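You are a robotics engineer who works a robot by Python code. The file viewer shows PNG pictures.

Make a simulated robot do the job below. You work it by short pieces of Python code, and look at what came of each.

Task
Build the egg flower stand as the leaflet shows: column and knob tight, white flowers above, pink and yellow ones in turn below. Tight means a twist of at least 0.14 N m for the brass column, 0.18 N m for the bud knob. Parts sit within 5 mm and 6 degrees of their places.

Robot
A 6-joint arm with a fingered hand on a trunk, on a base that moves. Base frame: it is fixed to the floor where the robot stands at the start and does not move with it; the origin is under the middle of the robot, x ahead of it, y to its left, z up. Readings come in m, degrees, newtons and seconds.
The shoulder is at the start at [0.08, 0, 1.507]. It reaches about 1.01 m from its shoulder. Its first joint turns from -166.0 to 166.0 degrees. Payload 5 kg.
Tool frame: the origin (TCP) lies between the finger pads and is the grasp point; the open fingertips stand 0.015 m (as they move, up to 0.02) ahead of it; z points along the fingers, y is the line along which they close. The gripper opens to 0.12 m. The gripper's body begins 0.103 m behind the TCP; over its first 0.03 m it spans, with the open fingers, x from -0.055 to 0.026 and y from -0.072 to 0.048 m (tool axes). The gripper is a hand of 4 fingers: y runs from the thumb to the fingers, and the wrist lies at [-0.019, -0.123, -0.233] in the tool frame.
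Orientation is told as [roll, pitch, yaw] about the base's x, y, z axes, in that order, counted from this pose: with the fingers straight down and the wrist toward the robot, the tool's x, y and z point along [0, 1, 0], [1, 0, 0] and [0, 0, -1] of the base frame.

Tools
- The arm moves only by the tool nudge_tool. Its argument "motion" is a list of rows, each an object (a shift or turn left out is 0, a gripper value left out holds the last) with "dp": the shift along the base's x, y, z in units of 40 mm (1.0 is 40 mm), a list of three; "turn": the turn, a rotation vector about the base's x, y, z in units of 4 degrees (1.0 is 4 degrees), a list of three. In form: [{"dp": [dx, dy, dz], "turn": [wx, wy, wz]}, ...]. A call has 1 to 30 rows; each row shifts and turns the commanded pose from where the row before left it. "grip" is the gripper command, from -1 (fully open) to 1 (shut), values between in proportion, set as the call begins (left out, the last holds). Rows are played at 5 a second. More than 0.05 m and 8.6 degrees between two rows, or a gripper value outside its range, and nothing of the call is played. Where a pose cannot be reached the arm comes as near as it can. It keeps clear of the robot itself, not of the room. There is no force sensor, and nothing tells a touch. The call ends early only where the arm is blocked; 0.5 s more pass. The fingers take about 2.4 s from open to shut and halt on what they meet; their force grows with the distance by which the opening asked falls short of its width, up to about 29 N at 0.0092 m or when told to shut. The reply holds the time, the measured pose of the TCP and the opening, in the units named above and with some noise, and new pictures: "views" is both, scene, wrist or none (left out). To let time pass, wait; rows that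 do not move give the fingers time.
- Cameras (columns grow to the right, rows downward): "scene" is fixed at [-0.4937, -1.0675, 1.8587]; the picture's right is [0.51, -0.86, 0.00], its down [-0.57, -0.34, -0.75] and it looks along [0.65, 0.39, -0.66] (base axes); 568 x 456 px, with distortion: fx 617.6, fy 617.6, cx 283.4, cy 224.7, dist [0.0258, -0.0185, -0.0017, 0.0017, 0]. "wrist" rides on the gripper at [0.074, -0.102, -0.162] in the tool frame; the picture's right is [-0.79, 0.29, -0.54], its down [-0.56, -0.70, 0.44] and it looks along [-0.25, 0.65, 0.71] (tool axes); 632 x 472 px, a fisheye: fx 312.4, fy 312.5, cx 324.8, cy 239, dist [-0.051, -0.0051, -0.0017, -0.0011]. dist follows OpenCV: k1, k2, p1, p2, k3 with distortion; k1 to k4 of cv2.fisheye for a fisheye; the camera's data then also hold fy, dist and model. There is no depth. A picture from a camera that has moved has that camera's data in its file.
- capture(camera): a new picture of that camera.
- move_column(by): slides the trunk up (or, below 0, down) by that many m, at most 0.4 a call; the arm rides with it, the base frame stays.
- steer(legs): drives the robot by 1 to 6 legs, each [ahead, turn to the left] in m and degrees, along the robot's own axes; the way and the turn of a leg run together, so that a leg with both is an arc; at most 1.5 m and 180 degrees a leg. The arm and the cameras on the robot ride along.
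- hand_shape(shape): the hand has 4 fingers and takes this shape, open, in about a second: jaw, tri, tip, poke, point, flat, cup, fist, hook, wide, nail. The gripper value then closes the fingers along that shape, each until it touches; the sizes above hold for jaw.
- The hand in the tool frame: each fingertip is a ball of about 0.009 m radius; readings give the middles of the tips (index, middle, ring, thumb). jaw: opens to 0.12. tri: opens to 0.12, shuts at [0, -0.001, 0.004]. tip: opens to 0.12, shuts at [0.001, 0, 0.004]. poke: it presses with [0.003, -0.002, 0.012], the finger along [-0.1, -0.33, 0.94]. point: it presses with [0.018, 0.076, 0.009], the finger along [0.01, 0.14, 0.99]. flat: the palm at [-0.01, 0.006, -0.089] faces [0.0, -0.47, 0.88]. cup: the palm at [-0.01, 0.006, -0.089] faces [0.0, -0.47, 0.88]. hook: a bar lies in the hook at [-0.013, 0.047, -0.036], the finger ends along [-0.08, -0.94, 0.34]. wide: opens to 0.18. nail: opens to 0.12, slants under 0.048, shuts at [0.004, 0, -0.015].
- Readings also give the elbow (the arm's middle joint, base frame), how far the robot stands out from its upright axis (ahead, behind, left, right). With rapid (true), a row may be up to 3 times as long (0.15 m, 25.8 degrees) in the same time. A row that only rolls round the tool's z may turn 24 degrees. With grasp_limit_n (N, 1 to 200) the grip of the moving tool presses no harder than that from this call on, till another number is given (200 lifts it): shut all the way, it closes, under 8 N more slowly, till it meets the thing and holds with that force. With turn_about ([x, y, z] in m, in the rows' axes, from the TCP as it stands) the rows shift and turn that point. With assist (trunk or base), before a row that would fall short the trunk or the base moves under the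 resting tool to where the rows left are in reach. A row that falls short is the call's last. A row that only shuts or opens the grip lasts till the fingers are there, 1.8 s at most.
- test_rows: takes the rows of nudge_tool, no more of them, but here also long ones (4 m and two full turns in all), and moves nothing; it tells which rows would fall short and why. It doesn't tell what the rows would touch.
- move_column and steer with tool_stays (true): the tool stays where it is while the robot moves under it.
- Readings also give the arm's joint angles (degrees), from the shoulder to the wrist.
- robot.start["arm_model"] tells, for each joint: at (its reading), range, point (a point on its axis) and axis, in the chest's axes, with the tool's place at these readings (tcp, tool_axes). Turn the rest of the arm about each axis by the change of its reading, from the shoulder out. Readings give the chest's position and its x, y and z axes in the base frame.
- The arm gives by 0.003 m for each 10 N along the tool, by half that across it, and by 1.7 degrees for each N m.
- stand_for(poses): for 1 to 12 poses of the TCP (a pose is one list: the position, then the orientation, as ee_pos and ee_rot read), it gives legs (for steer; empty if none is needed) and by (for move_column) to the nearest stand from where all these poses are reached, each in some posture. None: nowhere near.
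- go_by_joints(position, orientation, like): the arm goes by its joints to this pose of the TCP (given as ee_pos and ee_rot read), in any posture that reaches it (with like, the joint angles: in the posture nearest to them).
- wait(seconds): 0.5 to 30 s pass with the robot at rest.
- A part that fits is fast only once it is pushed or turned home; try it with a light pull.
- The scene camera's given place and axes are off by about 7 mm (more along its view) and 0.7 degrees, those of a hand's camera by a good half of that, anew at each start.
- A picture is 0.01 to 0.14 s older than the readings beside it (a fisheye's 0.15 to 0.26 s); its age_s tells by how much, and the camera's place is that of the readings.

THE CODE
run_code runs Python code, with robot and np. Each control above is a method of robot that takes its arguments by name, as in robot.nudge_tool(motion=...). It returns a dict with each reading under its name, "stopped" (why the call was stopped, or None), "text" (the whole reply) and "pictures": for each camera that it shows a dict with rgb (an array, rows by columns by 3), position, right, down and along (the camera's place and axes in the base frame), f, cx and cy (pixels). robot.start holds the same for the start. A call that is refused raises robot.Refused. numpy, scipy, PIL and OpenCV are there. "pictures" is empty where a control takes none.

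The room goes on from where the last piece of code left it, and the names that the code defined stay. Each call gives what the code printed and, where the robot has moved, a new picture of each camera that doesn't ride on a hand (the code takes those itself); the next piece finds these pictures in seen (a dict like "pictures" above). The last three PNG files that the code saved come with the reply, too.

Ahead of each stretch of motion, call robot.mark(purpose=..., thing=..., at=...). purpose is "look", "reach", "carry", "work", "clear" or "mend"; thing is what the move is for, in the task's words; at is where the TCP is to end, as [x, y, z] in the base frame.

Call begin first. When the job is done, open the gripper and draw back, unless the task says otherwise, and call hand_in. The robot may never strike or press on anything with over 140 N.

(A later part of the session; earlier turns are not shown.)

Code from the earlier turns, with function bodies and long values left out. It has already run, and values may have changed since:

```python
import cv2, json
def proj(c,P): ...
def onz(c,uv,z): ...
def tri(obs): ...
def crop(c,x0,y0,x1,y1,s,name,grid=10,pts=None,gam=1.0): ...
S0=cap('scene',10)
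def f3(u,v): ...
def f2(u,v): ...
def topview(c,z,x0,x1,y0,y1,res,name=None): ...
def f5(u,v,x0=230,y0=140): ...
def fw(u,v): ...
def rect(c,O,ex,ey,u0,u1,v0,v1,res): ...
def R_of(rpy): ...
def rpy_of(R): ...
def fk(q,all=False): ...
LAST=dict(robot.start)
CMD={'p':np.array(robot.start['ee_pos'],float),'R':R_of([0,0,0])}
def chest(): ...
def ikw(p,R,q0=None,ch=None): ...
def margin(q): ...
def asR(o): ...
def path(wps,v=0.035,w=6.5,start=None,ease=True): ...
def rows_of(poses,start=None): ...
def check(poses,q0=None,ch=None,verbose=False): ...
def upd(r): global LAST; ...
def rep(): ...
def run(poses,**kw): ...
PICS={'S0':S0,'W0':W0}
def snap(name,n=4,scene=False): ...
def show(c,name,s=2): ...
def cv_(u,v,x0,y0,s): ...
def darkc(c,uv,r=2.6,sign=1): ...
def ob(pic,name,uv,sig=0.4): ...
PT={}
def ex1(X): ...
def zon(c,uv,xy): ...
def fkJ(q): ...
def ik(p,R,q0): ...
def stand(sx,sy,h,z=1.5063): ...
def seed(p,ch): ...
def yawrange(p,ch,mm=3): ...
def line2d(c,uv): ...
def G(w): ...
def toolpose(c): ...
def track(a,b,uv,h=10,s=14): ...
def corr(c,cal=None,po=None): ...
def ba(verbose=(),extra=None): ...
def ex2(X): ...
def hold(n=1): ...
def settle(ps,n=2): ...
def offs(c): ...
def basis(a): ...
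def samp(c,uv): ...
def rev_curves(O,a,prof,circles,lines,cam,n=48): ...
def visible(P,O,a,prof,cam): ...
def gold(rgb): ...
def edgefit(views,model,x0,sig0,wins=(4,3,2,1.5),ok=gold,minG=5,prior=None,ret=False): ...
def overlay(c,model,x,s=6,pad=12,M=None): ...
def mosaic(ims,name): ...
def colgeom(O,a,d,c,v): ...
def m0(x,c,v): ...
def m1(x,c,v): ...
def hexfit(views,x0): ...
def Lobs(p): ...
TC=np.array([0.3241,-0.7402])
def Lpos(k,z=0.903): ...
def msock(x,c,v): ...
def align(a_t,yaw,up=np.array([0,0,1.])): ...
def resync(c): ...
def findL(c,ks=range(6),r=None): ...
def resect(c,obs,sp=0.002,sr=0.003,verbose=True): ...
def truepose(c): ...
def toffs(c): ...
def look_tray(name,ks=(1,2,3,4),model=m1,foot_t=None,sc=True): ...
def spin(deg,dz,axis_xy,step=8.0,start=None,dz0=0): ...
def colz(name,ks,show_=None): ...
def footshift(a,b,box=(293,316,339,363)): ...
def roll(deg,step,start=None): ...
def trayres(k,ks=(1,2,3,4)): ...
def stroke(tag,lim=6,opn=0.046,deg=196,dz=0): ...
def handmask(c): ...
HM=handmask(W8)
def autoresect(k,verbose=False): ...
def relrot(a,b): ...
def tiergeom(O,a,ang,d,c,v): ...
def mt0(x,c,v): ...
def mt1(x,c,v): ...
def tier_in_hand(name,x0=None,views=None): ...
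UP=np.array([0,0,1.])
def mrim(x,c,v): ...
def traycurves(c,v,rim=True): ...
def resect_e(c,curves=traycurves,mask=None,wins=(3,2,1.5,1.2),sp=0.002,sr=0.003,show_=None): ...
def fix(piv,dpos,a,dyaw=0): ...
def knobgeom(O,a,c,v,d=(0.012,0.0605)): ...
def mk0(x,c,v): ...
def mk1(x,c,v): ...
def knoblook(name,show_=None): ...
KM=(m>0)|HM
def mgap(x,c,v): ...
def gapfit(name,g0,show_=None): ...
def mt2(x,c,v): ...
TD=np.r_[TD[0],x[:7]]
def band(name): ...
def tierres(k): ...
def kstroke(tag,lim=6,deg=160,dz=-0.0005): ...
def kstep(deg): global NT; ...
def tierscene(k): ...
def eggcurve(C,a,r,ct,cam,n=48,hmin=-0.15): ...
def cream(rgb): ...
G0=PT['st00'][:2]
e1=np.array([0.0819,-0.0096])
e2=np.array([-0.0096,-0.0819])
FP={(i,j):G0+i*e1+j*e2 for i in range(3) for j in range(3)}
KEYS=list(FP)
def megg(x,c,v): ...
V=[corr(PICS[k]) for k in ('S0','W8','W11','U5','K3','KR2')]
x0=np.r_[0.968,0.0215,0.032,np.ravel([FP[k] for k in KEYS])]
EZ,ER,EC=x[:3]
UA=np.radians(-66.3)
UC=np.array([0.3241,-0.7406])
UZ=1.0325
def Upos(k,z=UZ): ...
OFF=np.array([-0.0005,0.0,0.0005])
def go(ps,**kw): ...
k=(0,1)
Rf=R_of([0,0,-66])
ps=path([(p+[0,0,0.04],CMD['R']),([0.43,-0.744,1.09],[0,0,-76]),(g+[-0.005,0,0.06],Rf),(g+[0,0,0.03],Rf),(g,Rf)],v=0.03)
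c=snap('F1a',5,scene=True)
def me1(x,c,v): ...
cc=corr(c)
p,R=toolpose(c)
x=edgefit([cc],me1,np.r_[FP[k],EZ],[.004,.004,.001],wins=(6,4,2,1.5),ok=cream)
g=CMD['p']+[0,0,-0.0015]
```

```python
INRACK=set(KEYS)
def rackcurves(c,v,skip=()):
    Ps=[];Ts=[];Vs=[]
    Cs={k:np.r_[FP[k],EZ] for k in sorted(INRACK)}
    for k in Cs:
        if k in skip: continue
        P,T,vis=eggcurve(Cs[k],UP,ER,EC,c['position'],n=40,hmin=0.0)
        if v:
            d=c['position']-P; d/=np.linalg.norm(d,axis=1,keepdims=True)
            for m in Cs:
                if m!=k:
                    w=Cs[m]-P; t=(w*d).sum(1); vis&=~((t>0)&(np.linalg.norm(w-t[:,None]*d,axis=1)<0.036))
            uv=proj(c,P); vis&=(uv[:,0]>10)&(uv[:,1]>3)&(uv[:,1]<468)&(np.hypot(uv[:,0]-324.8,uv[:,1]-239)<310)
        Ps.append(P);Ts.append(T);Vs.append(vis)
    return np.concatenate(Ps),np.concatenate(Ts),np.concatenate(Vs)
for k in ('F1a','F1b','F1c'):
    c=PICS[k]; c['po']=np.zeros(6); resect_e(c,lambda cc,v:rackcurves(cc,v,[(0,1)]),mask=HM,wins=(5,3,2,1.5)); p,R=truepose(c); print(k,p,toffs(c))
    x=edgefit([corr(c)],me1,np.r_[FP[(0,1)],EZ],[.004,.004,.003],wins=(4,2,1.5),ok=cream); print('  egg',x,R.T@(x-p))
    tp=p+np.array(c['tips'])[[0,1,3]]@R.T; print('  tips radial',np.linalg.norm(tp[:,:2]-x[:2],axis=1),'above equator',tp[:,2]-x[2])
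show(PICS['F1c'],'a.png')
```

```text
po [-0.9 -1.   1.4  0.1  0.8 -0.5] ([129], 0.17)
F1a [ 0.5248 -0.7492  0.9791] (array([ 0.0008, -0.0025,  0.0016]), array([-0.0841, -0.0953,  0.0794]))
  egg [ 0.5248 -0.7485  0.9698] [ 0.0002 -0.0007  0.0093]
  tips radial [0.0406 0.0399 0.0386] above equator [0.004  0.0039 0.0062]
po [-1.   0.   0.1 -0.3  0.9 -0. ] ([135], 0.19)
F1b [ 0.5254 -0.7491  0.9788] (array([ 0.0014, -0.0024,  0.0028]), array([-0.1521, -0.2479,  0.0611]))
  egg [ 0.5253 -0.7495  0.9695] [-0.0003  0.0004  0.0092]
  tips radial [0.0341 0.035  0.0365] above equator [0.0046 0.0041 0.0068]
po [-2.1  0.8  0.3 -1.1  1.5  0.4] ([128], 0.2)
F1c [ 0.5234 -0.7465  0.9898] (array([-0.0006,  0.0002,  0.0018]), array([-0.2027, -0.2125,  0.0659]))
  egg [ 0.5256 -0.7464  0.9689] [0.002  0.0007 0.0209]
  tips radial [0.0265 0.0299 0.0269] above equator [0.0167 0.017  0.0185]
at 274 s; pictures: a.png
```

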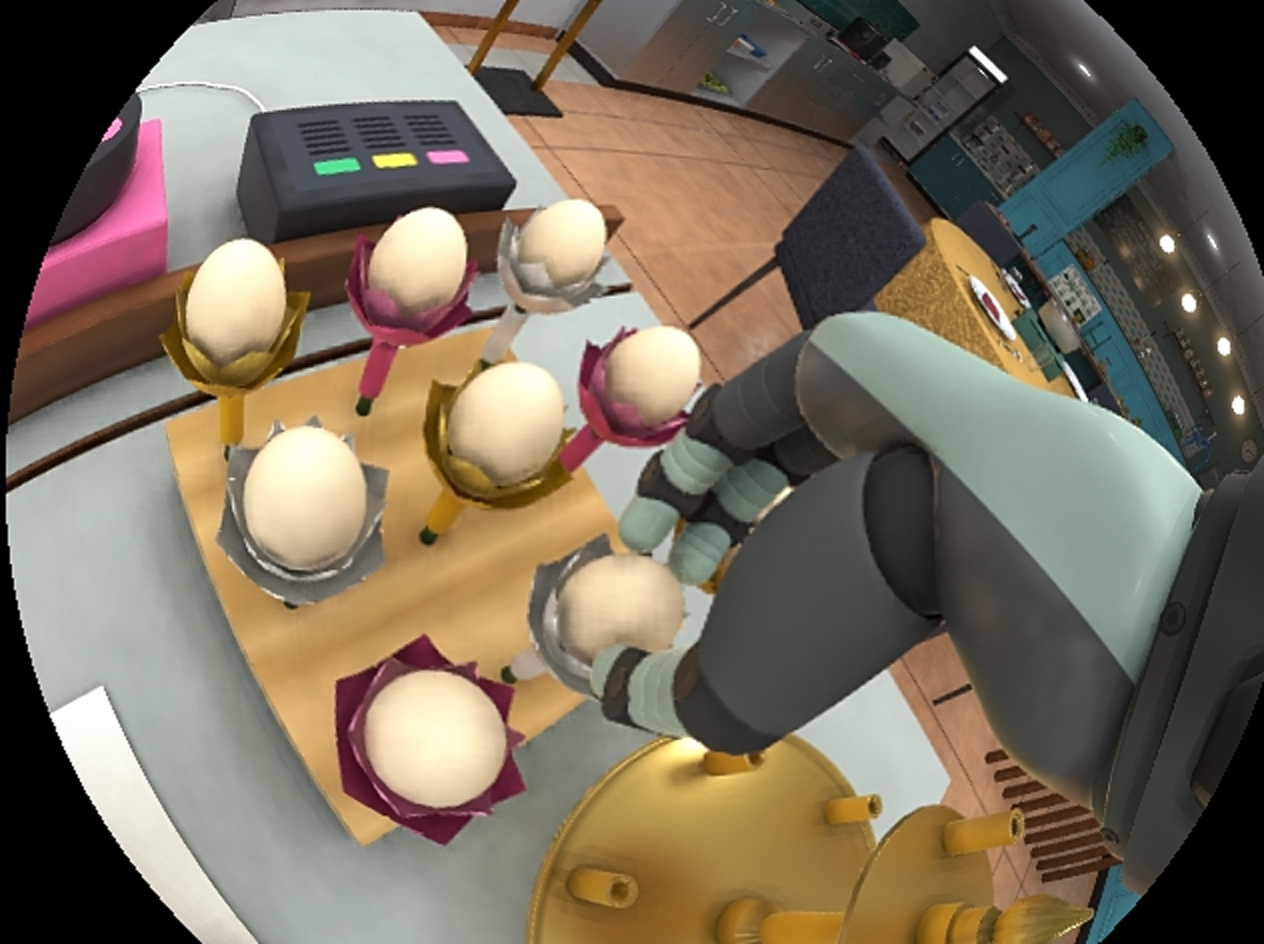

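```python
robot.mark(purpose='mend',thing='white flower',at=[*FP[(0,1)],0.965])
OFF=np.array([-0.0003,0.0,0.0016])
g=np.r_[FP[(0,1)]+[0.0008,0],EZ-0.0085+0.004]-OFF
run(hold(3)+settle(path([(g,CMD['R'])],v=0.012),0),grip=G(0.07))
run(hold(10),grip=1.0,grasp_limit_n=12); print(LAST['fingertips'])
def inrack_look(name,k):
    c=snap(name,4,scene=True); resect_e(c,lambda cc,v:rackcurves(cc,v,[k]),mask=HM,wins=(5,3,2,1.5)); p,R=truepose(c); print(p,toffs(c))
    x=edgefit([corr(c)],me1,np.r_[FP[k],EZ],[.004,.004,.003],wins=(4,2,1.5),ok=cream); print('  egg',x,R.T@(x-p))
    tp=p+np.array(c['tips'])[[0,1,3]]@R.T; print('  tips radial',np.linalg.norm(tp[:,:2]-x[:2],axis=1),'above equator',tp[:,2]-x[2])
inrack_look('F1d',(0,1))
mosaic([crop(PICS['F1d'],235,225,385,385,6,None),crop(PICS['F1ds'],360,180,440,270,10,None)],'a.png')
```

```text
t 276.7 pos [0.5232, -0.7465, 0.9666] rot [0.0, -0.2, -65.9] w 0.0675 err mm [-1.4  0.2  3.1] deg [-0.18 -0.08  0.1 ] q [42.3, 14.2, 0.0, 87.4, -5.5, -64.8, 9.1] stopped None
t 279.5 pos [0.5229, -0.7467, 0.9661] rot [0.1, -0.1, -66.0] w 0.047 err mm [-1.7 -0.   2.6] deg [-0.05 -0.13  0.  ] q [42.3, 14.2, 0.0, 87.4, -5.5, -64.8, 9.2] stopped None
[[0.0107, 0.0322, 0.0052], [-0.0113, 0.0316, 0.0055], [-0.0336, -0.0057, -0.0781], [-0.0004, -0.0364, 0.0041]]
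po [-0.9  0.1  0.6 -0.1  1.9 -1.1] ([128], 0.18)
[ 0.5244 -0.7468  0.9644] (array([-0.0002, -0.0002,  0.0009]), array([-0.1543, -0.1734,  0.0454]))
  egg [ 0.5244 -0.7465  0.97  ] [ 0.0001 -0.0003 -0.0056]
  tips radial [0.0342 0.0339 0.0361] above equator [-0.0107 -0.011  -0.0098]
at 280 s; pictures: scene, a.png
```

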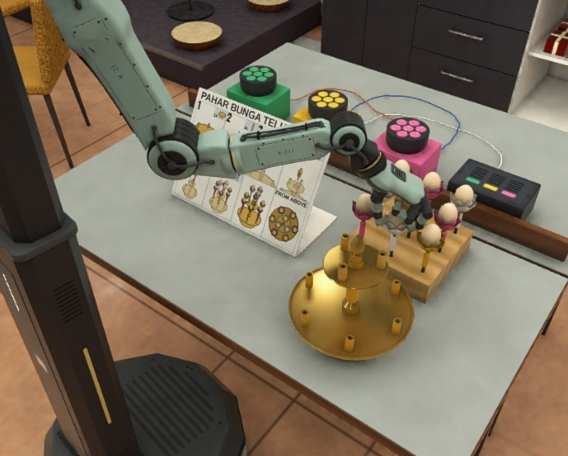

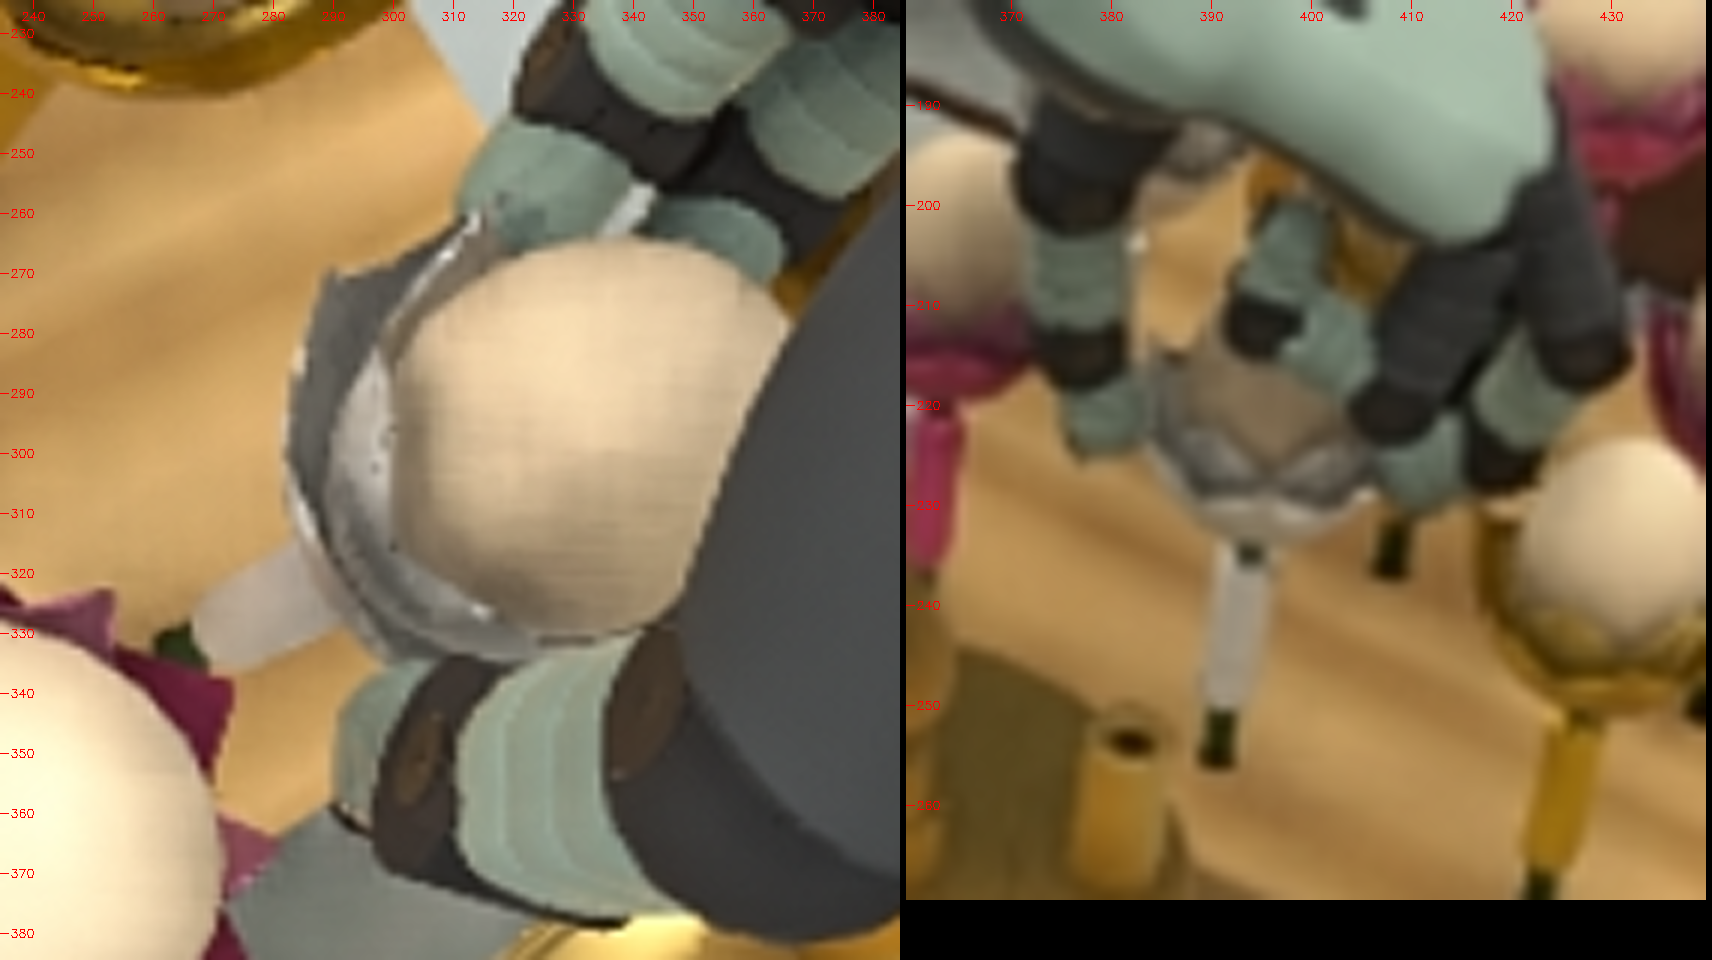

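```python
robot.mark(purpose='carry',thing='white flower',at=Upos(2,1.14).tolist())
g=CMD['p'].copy()
run(settle([(g+[0,0,dz],CMD['R']) for dz in (0.002,0.006,0.011,0.014)],2)); print(LAST['fingertips'])
c=snap('F1e',4,scene=True)
mosaic([crop(PICS['F1e'],235,225,385,385,6,None),crop(PICS['F1es'],360,180,440,270,10,None)],'a.png')
```

```text
t 280.8 pos [0.5225, -0.745, 0.9811] rot [0.1, -0.2, -66.0] w 0.0467 err mm [-2.1  1.7  3.6] deg [-0.14 -0.17  0.  ] q [42.4, 14.3, 0.0, 89.8, -5.3, -67.2, 8.8] stopped None
[[0.0107, 0.0322, 0.0052], [-0.0113, 0.0316, 0.0055], [-0.0336, -0.0057, -0.0781], [-0.0004, -0.0364, 0.0041]]
at 281 s; pictures: scene, a.png
```

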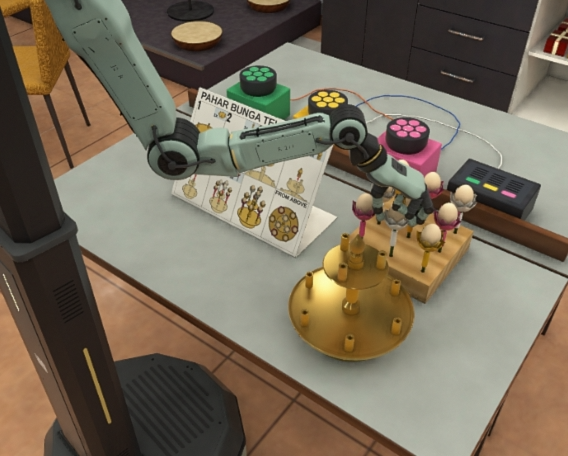

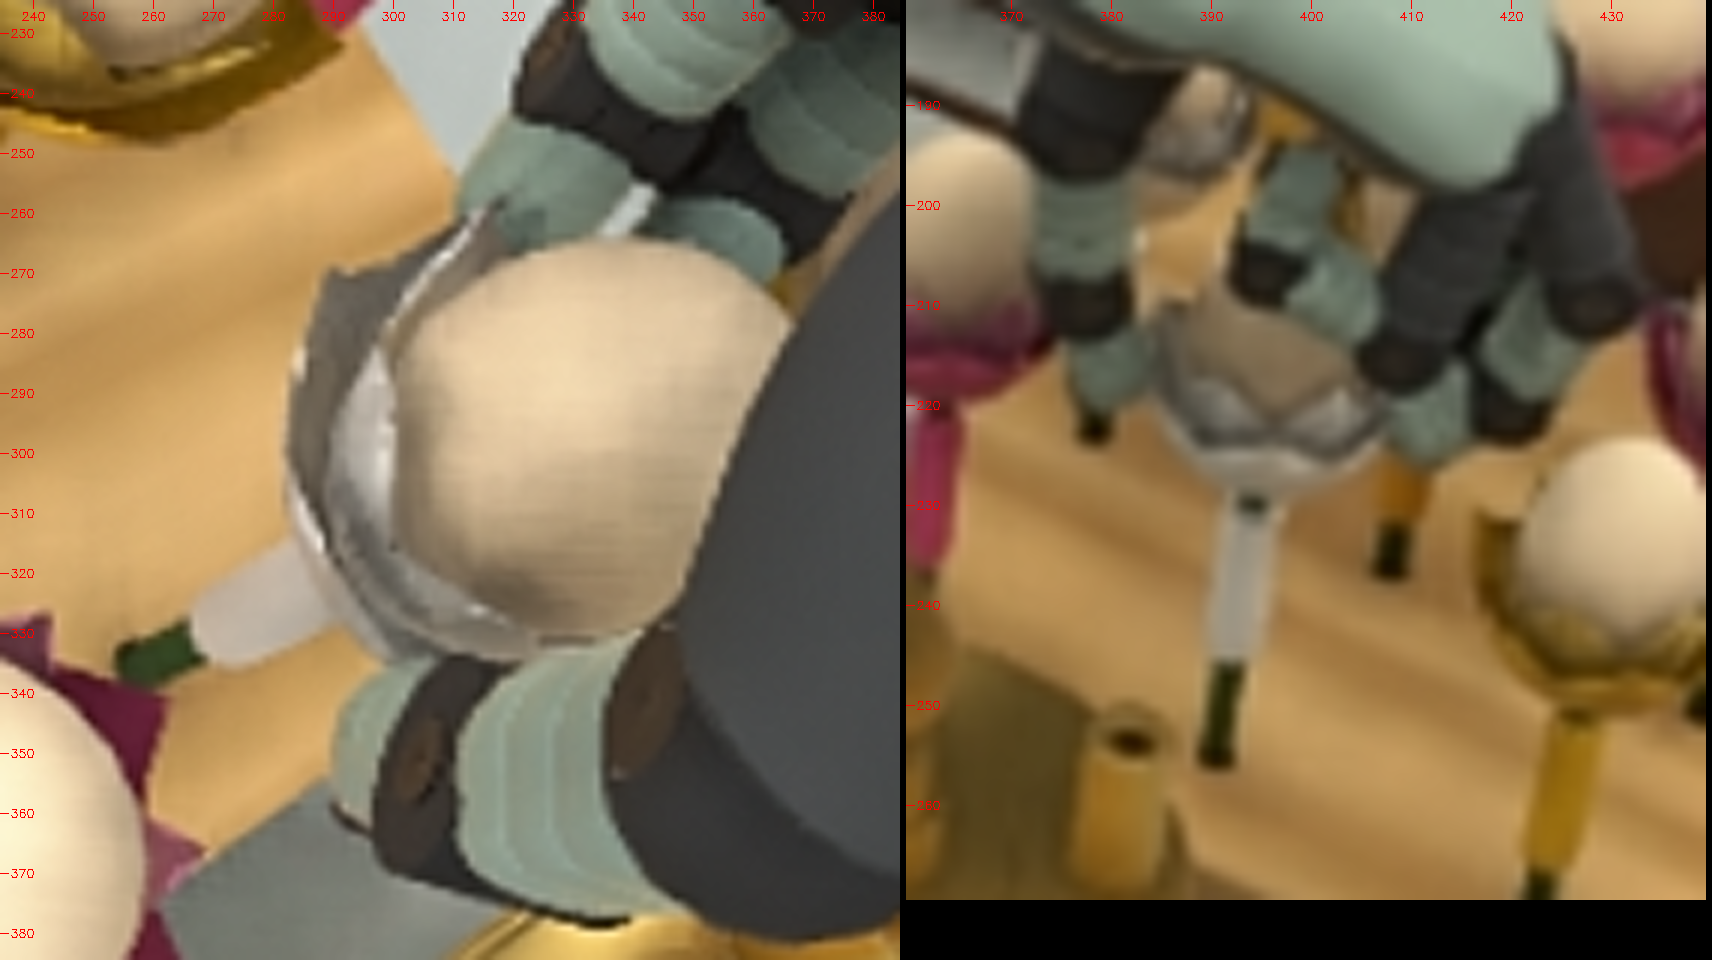

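```python
g=CMD['p'].copy()
go(settle(path([([g[0],g[1],1.11],CMD['R'])],v=0.022),2)); print(LAST['fingertips'])
INRACK.discard((0,1))
c=snap('F1f',5,scene=True); resect_e(c,rackcurves,mask=HM,wins=(5,3,2,1.5)); print(toffs(c)); p,R=truepose(c)
pts=[p+R@[0,0,z] for z in np.arange(0,0.17,0.01)]
mosaic([crop(c,225,270,325,370,9,None,pts=proj(corr(c),pts)),crop(PICS['F1fs'],370,140,440,240,9,None,pts=proj(corr(S0),pts))],'a.png')
```

```text
t 283.0 pos [0.5209, -0.7479, 1.1138] rot [0.1, -0.1, -66.0] w 0.0467 err mm [-3.7 -1.2  3.8] deg [-0.05 -0.13  0.  ] q [42.7, 20.0, 0.0, 104.7, -4.7, -87.8, 6.7] stopped None
[[0.0107, 0.0322, 0.0052], [-0.0113, 0.0316, 0.0055], [-0.0336, -0.0057, -0.0781], [-0.0004, -0.0364, 0.0041]]
po [-1.1  1.4 -0.2  4.3  5.7 -1.6] ([145], 0.17)
(array([-0.0036, -0.0003,  0.0016]), array([-0.3988, -0.271 ,  0.0482]))
at 283 s; pictures: scene, a.png
```

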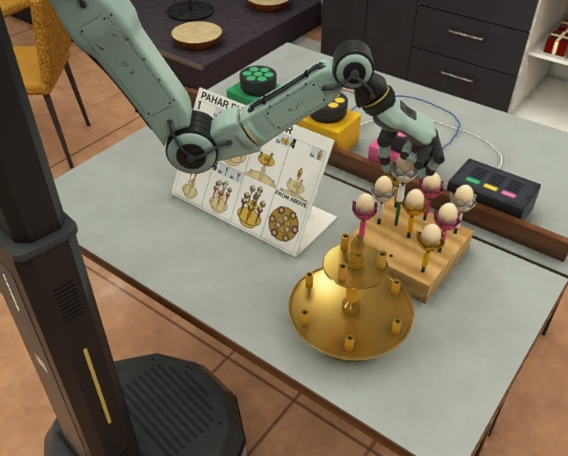

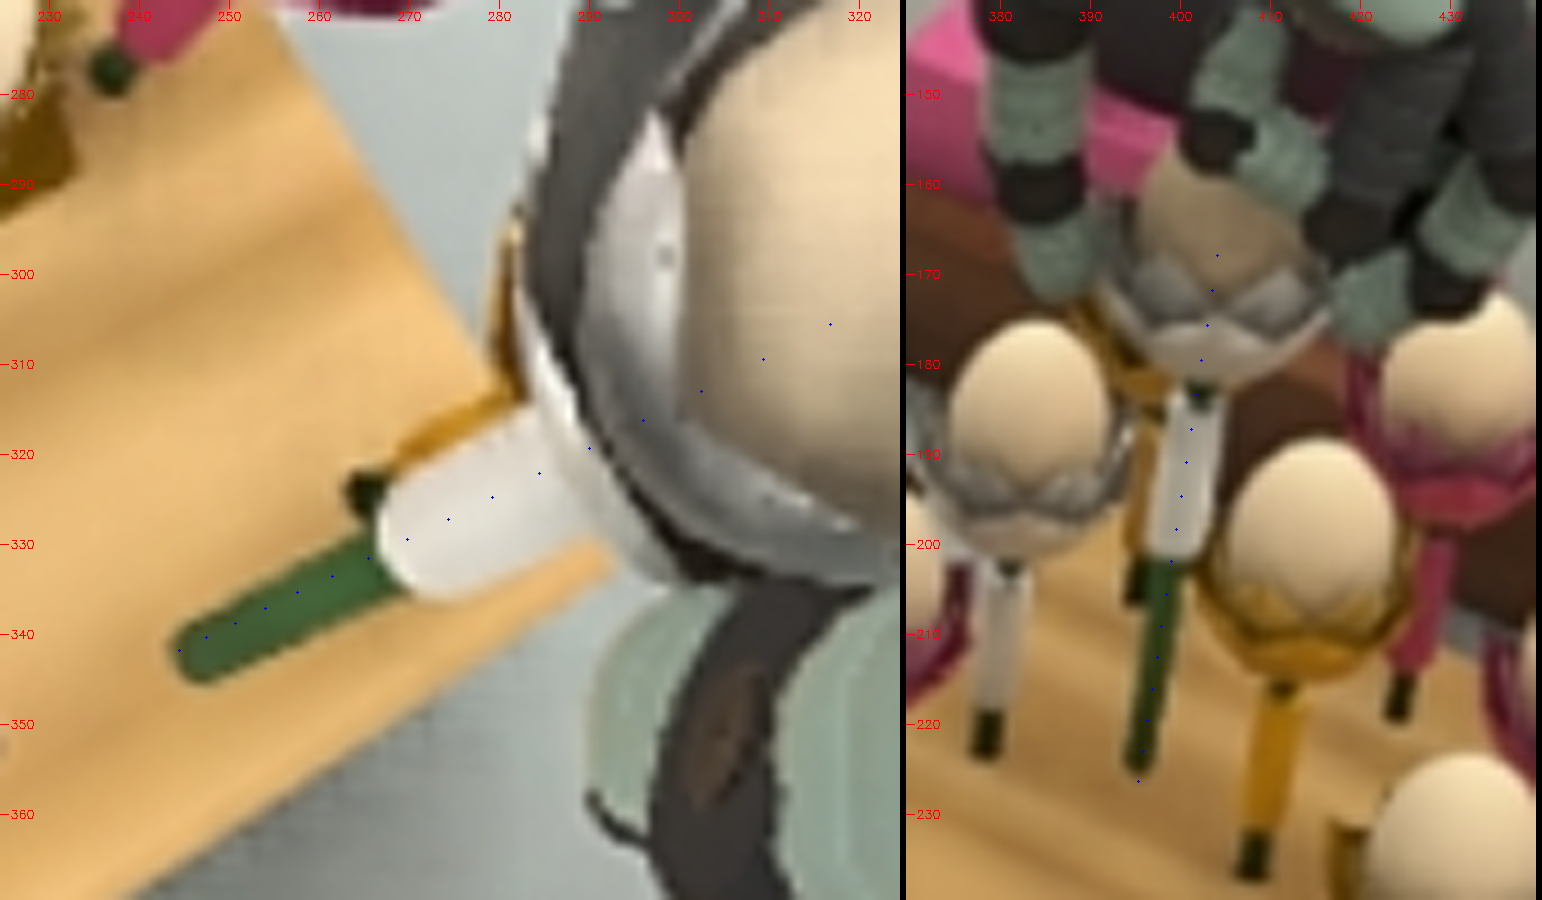

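```python
def flowergeom(tip,a,d,c,v):
    L,rs,hs,rl=d; a=a/np.linalg.norm(a)
    prof=[(0,rs),(hs-1e-5,rs),(hs,rl),(L-0.046,rl),(L-0.0459,rs),(L-0.036,rs),(L-0.03,0.015),(L-0.02,0.026),(L-0.008,0.031),(L-0.0079,0.024),(L,0.0245),(L+1e-5,0.0203),(L+0.02,0.0155),(L+0.031,0.002)]
    P,T=rev_curves(tip,a,prof,[(0,rs),(hs,rl)],[(0.002,rs,hs-0.004,rs,24),(hs+0.004,rl,L-0.05,rl,12)],c['position'],n=20)
    P2,T2,v2=eggcurve(tip+a*L,a,ER,EC,c['position'],n=48,hmin=0.1)
    vis=np.r_[visible(P,tip,a,prof,c['position']),v2] if v else None
    return np.r_[P,P2],np.r_[T,T2],vis
def mf0(x,c,v): return flowergeom(x[:3],np.array([x[3],x[4],1.]),x[5:],c,v)
m=np.zeros((472,632),np.uint8); cv2.fillPoly(m,[np.array([(287,372),(288,340),(300,331),(345,325),(352,295),(372,266),(395,225),(400,155),(440,150),(520,188),(632,230),(632,472),(560,472),(470,330),(385,385),(340,385)])],1); FM=m>0
c=PICS['F1f']; p,R=truepose(c); cc=corr(c); cc['mask']=FM; V=[cc,corr(PICS['F1fs'])]
x=edgefit(V,mf0,np.r_[p+R@[0,0,0.153],0,0,0.159,0.0038,0.066,0.0065],[.004,.004,.005,.03,.03,.005,.001,.005,.001],wins=(3,2,1.5,1.2),ok=None); print(x,edgefit.info)
FD=x[5:].copy(); a=np.array([x[3],x[4],1]); print('tip in tool',R.T@(x[:3]-p),'axis',R.T@a,'egg',R.T@(x[:3]+a*FD[0]-p))
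mosaic([overlay(c_,mf0,x,s_,M=m_) for c_,m_,s_ in zip(V,edgefit.M,(7,9))],'a.png')
fl_t=R.T@(x[:3]-p); fl_a=R.T@a
```

```text
[ 0.5203 -0.7476  0.9589  0.0037 -0.001   0.1587  0.0039  0.0692  0.0067] ([78, 104], 0.11)
tip in tool [-0.0012 -0.001   0.1527] axis [ 0.0045  0.0107 -0.9999] egg [-0.0005  0.0007 -0.006 ]
at 283 s; pictures: a.png
```

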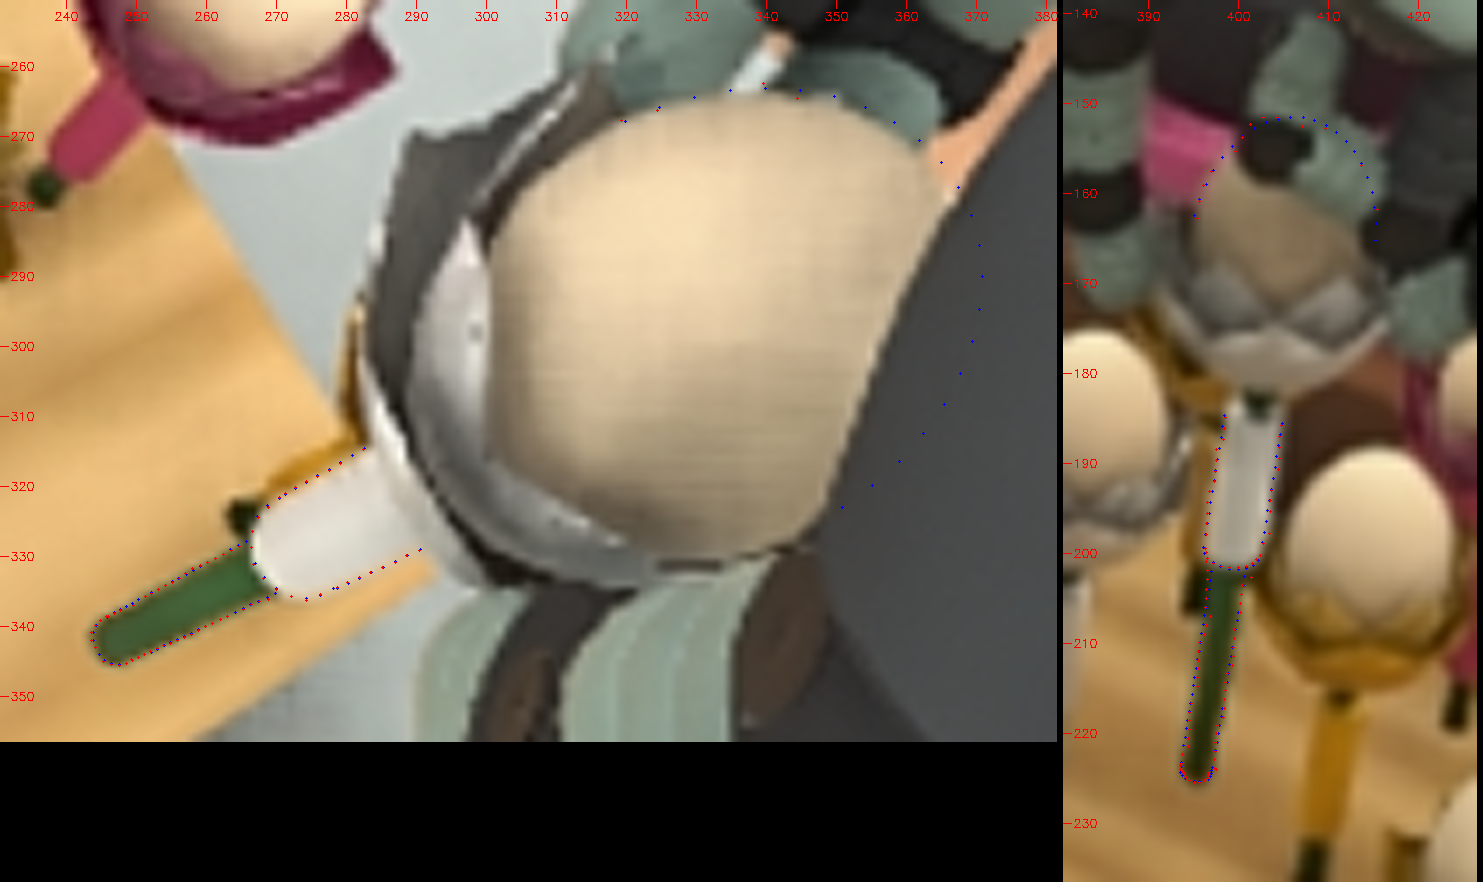

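```python
def mf1(x,c,v): return flowergeom(x[:3],np.array([x[3],x[4],1.]),FD,c,v)
tgt=Upos(2); R=align(fl_a,-78); hp=tgt+[0,0,0.007]-R@fl_t-OFF; p=CMD['p']
ps=path([([0.50,-0.755,1.17],[0,0,-68]),([0.42,-0.78,1.208],[0,0,-72]),([0.325,-0.787,1.208],[0,0,-76]),(hp+[0.002,-0.006,0.008],R),(hp,R)],v=0.03)
m=check(ps); print(m[:2],m[2][-1])
go(settle(ps,3)); print(LAST['fingertips'])
c=snap('F1g',6,scene=True); show(c,'a.png'); crop(PICS['F1gs'],300,170,400,300,9,'b.png')
```

```text
(np.float64(7.6), np.float64(0.0)) [  69.869    15.7021    0.      128.181     4.7312 -106.4478   -4.1366]
t 286.3 pos [0.2752, -0.7341, 1.1927] rot [0.0, -0.3, -77.9] w 0.0466 err mm [-1.3  0.4  2.1] deg [0.25 0.32 0.1 ] q [70.0, 15.8, 0.0, 128.3, 4.7, -106.8, -4.4] stopped None
[[0.0107, 0.0322, 0.0052], [-0.0113, 0.0314, 0.0051], [-0.0336, -0.0057, -0.0781], [-0.0004, -0.0364, 0.0041]]
at 286 s; pictures: scene, a.png, b.png
```

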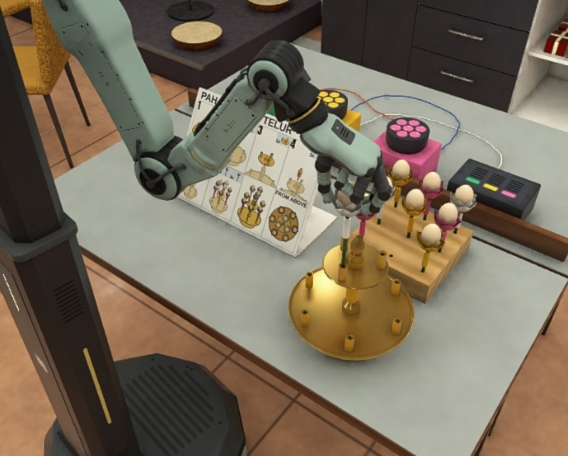

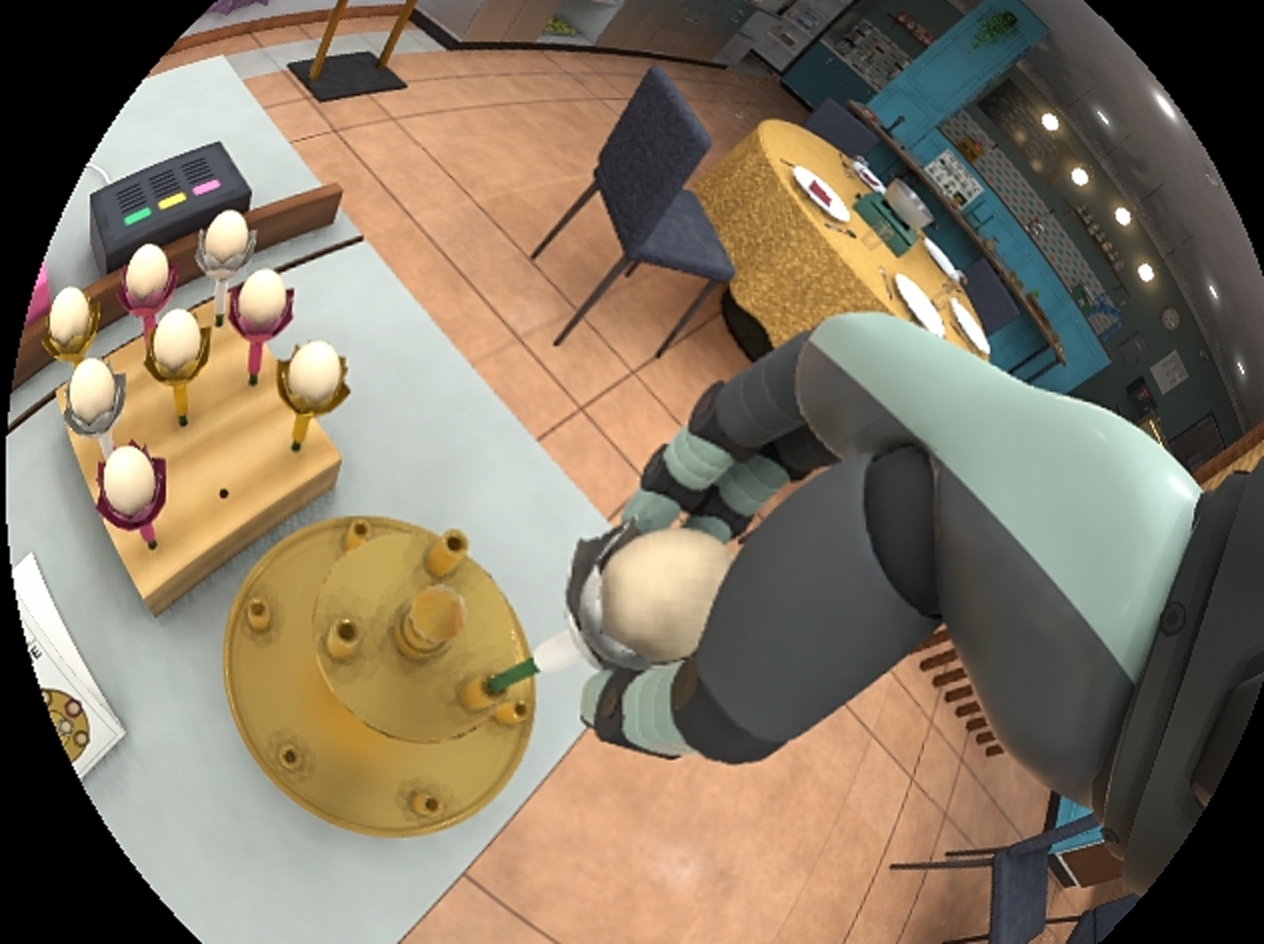

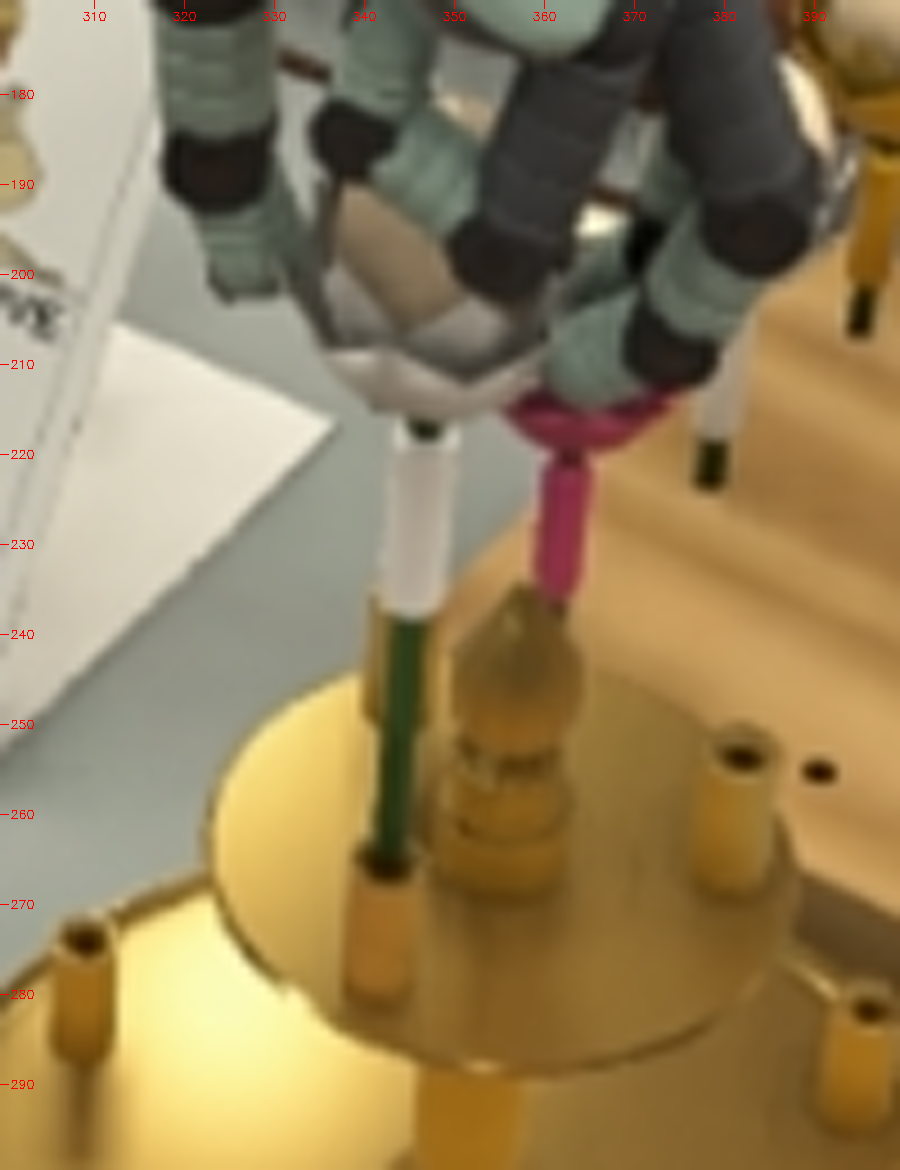

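```python
def tiercurves(c,v):
    P,T,vis=tiergeom(np.r_[UC,UZ-TD[5]],UP,UA,TD,c,v)
    if v: vis&=visible(P,np.r_[UC,1.0145],UP,[(0,0.012),(0.02,0.012),(0.026,0.015),(0.04,0.015),(0.064,0.002)],c['position'])
    return P,T,vis
def standcurves(c,v):
    P,T,vis=traycurves(c,v); P2,T2,v2=tiercurves(c,v)
    if v:
        d=c['position']-P; Q=P+d*((0.9965-P[:,2])/d[:,2])[:,None]; vis=np.r_[vis&(np.linalg.norm(Q[:,:2]-UC,axis=1)>0.068),v2]
    return np.r_[P,P2],np.r_[T,T2],vis
def localcam(c,top,h,r=0.0084,mask=None,wins=(2,1.5,1.2)):
    """shift the principal point so that the socket projects where it is seen"""
    cc=corr(c); cc['mask']=mask; O=top-[0,0,h]; D=np.linalg.norm(top-cc['position']); pr=[(0,r),(h,r)]
    def mod(x,c_,v):
        Q=O+x[0]*cc['right']+x[1]*cc['down']
        P,T=rev_curves(Q,UP,pr,[(0,r),(h,r),(h,0.0044)],[(0.003,r,h-.003,r,10)],c_['position'],n=28)
        return P,T,(visible(P,Q,UP,pr,c_['position']) if v else None)
    x=edgefit([cc],mod,[0,0],[.003,.003],wins=wins); d=proj(cc,top+x[0]*cc['right']+x[1]*cc['down'])-proj(cc,top)
    return d,(cc,mod,x,edgefit.M[0])
def linemask(c,P0,P1,rad):
    m=np.zeros(c['rgb'].shape[:2],np.uint8); a,b=proj(c,[P0,P1]); w=rad*c['f']/np.linalg.norm(P0-c['position'])
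    cv2.line(m,tuple((a*16).round().astype(int).tolist()),tuple((b*16).round().astype(int).tolist()),1,max(1,int(round(2*w))),8,4); return m>0
def hover_fit(name,top,h,sref,show_='a.png',use_scene=True,extra_mask=None):
    c=PICS[name]; c['po']=np.zeros(6); p,R=toolpose(c); tip=p+R@fl_t; a=R@fl_a
    mk=FM|HM|linemask(corr(c),tip,tip+a*0.12,0.006)|linemask(corr(c),tip+a*0.14,tip+a*0.17,0.034)
    if extra_mask is not None: mk=mk|extra_mask(corr(c))
    resect_e(c,standcurves,mask=mk,wins=(5,3,2,1.5)); print('offs',toffs(c)); p,R=truepose(c); tip=p+R@fl_t; a=R@fl_a
    d,o1=localcam(c,top,h,mask=FM|linemask(corr(c),tip,tip+a*0.12,0.005)); cw=corr(c); cw['cx']+=d[0]; cw['cy']+=d[1]; cw['mask']=FM; print('wrist socket shift',d)
    V=[cw]; ims=[overlay(o1[0],o1[1],o1[2],10,M=o1[3])]
    if use_scene:
        ds,o2=localcam(PICS[sref],top,h); cs=corr(PICS[name+'s']); cs['cx']+=ds[0]; cs['cy']+=ds[1]; print('scene socket shift',ds); V.append(cs)
    out=[]
    for VV in ([V[:1],V] if use_scene else [V]):
        def mod(x,c_,v):
            ax=np.array([x[3],x[4],1.]); ax/=np.linalg.norm(ax); return flowergeom(x[:3]-ax*FD[0],ax,FD,c_,v)
        e0=tip+a/np.linalg.norm(a)*FD[0]
        x=edgefit(VV,mod,np.r_[e0,a[0]/a[2],a[1]/a[2]],[.003,.003,.0012,.05,.05],wins=(3,2,1.5,1.2),ok=None)
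        ax=np.array([x[3],x[4],1.]); ax/=np.linalg.norm(ax); t=x[:3]-ax*FD[0]; out.append((t,ax))
        print(len(VV),'cams: tip-socket mm',((t-top)*1000).round(1),'tilt deg',np.degrees(x[3:5]).round(1),'in tool',R.T@(t-p),edgefit.info)
    ims+=[overlay(c_,mod,x,7,M=m_) for c_,m_ in zip(V,edgefit.M)]
    if show_: mosaic(ims,show_)
    return out[-1],(p,R)
(t,ax),(p,R)=hover_fit('F1g',Upos(2),0.0357,'KR1s')
```

```text
po [-1.6 -0.6  2.6 -2.1  0.1  1.3] ([460], 0.27)
offs (array([ 0.0005, -0.0007, -0.0011]), array([0.1183, 0.1818, 0.0484]))
wrist socket shift [-1.6388  0.6762]
scene socket shift [0.2057 0.2159]
1 cams: tip-socket mm [1.2 1.9 4.3] tilt deg [-0.1 -1. ] in tool [ 0.0002 -0.003   0.1527] ([71], 0.14)
2 cams: tip-socket mm [1.3 1.9 5.1] tilt deg [-0.1 -0.8] in tool [ 0.0003 -0.0029  0.152 ] ([66, 83], 0.17)
at 286 s; pictures: a.png
```

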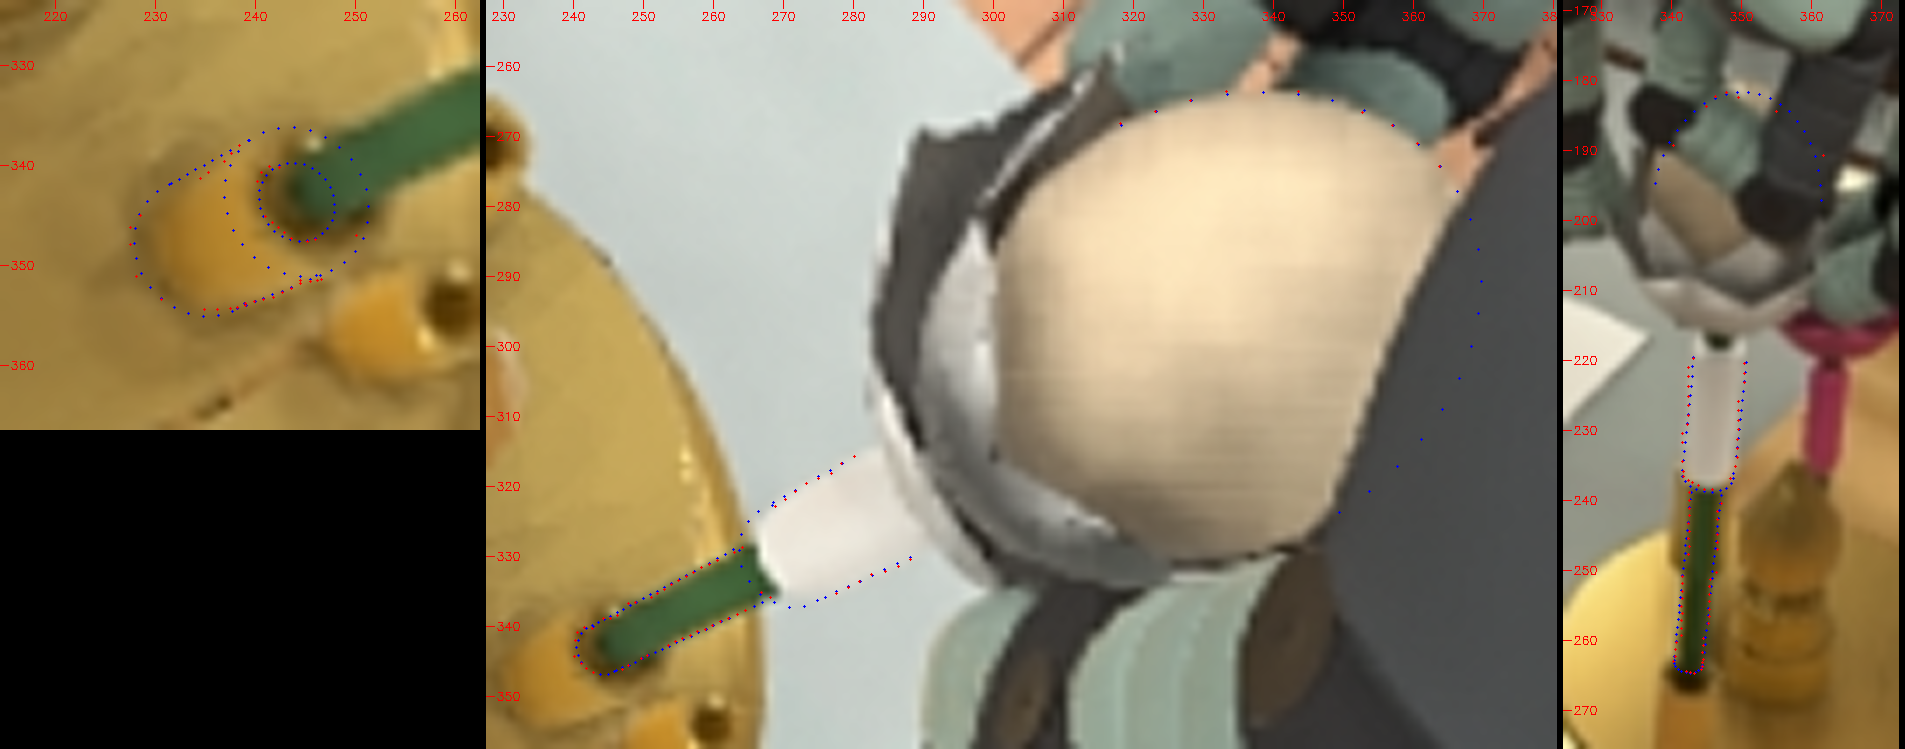

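```python
c=PICS['F1g']; p,R=truepose(c); cw=corr(c); cs=corr(PICS['F1gs'])
def ring(O,r,n=24): th=np.linspace(0,2*np.pi,n,endpoint=False); return O+r*np.c_[np.cos(th),np.sin(th),0*th]
tip=p+R@fl_t; print((tip-Upos(2))*1000)
pts=np.r_[ring(Upos(2),0.0084),ring(Upos(2),0.0044),ring(tip,0.0039,12)]
mosaic([crop(cw,225,325,270,362,16,None,pts=proj(cw,pts)),crop(cw,225,325,270,362,16,None)],'a.png')
mosaic([crop(cs,332,250,354,285,20,None,pts=proj(cs,pts)),crop(cs,332,250,354,285,20,None),crop(PICS['KR1s'],332,250,354,285,20,None,pts=proj(cs,pts[:48]))],'b.png')
P,T,vis=tiercurves(cw,True)
crop(cw,150,255,275,380,10,'c.png',pts=proj(cw,P[vis]))
```

```text
[ 0.2937 -0.382   4.314 ]
at 286 s; pictures: a.png, b.png, c.png
```

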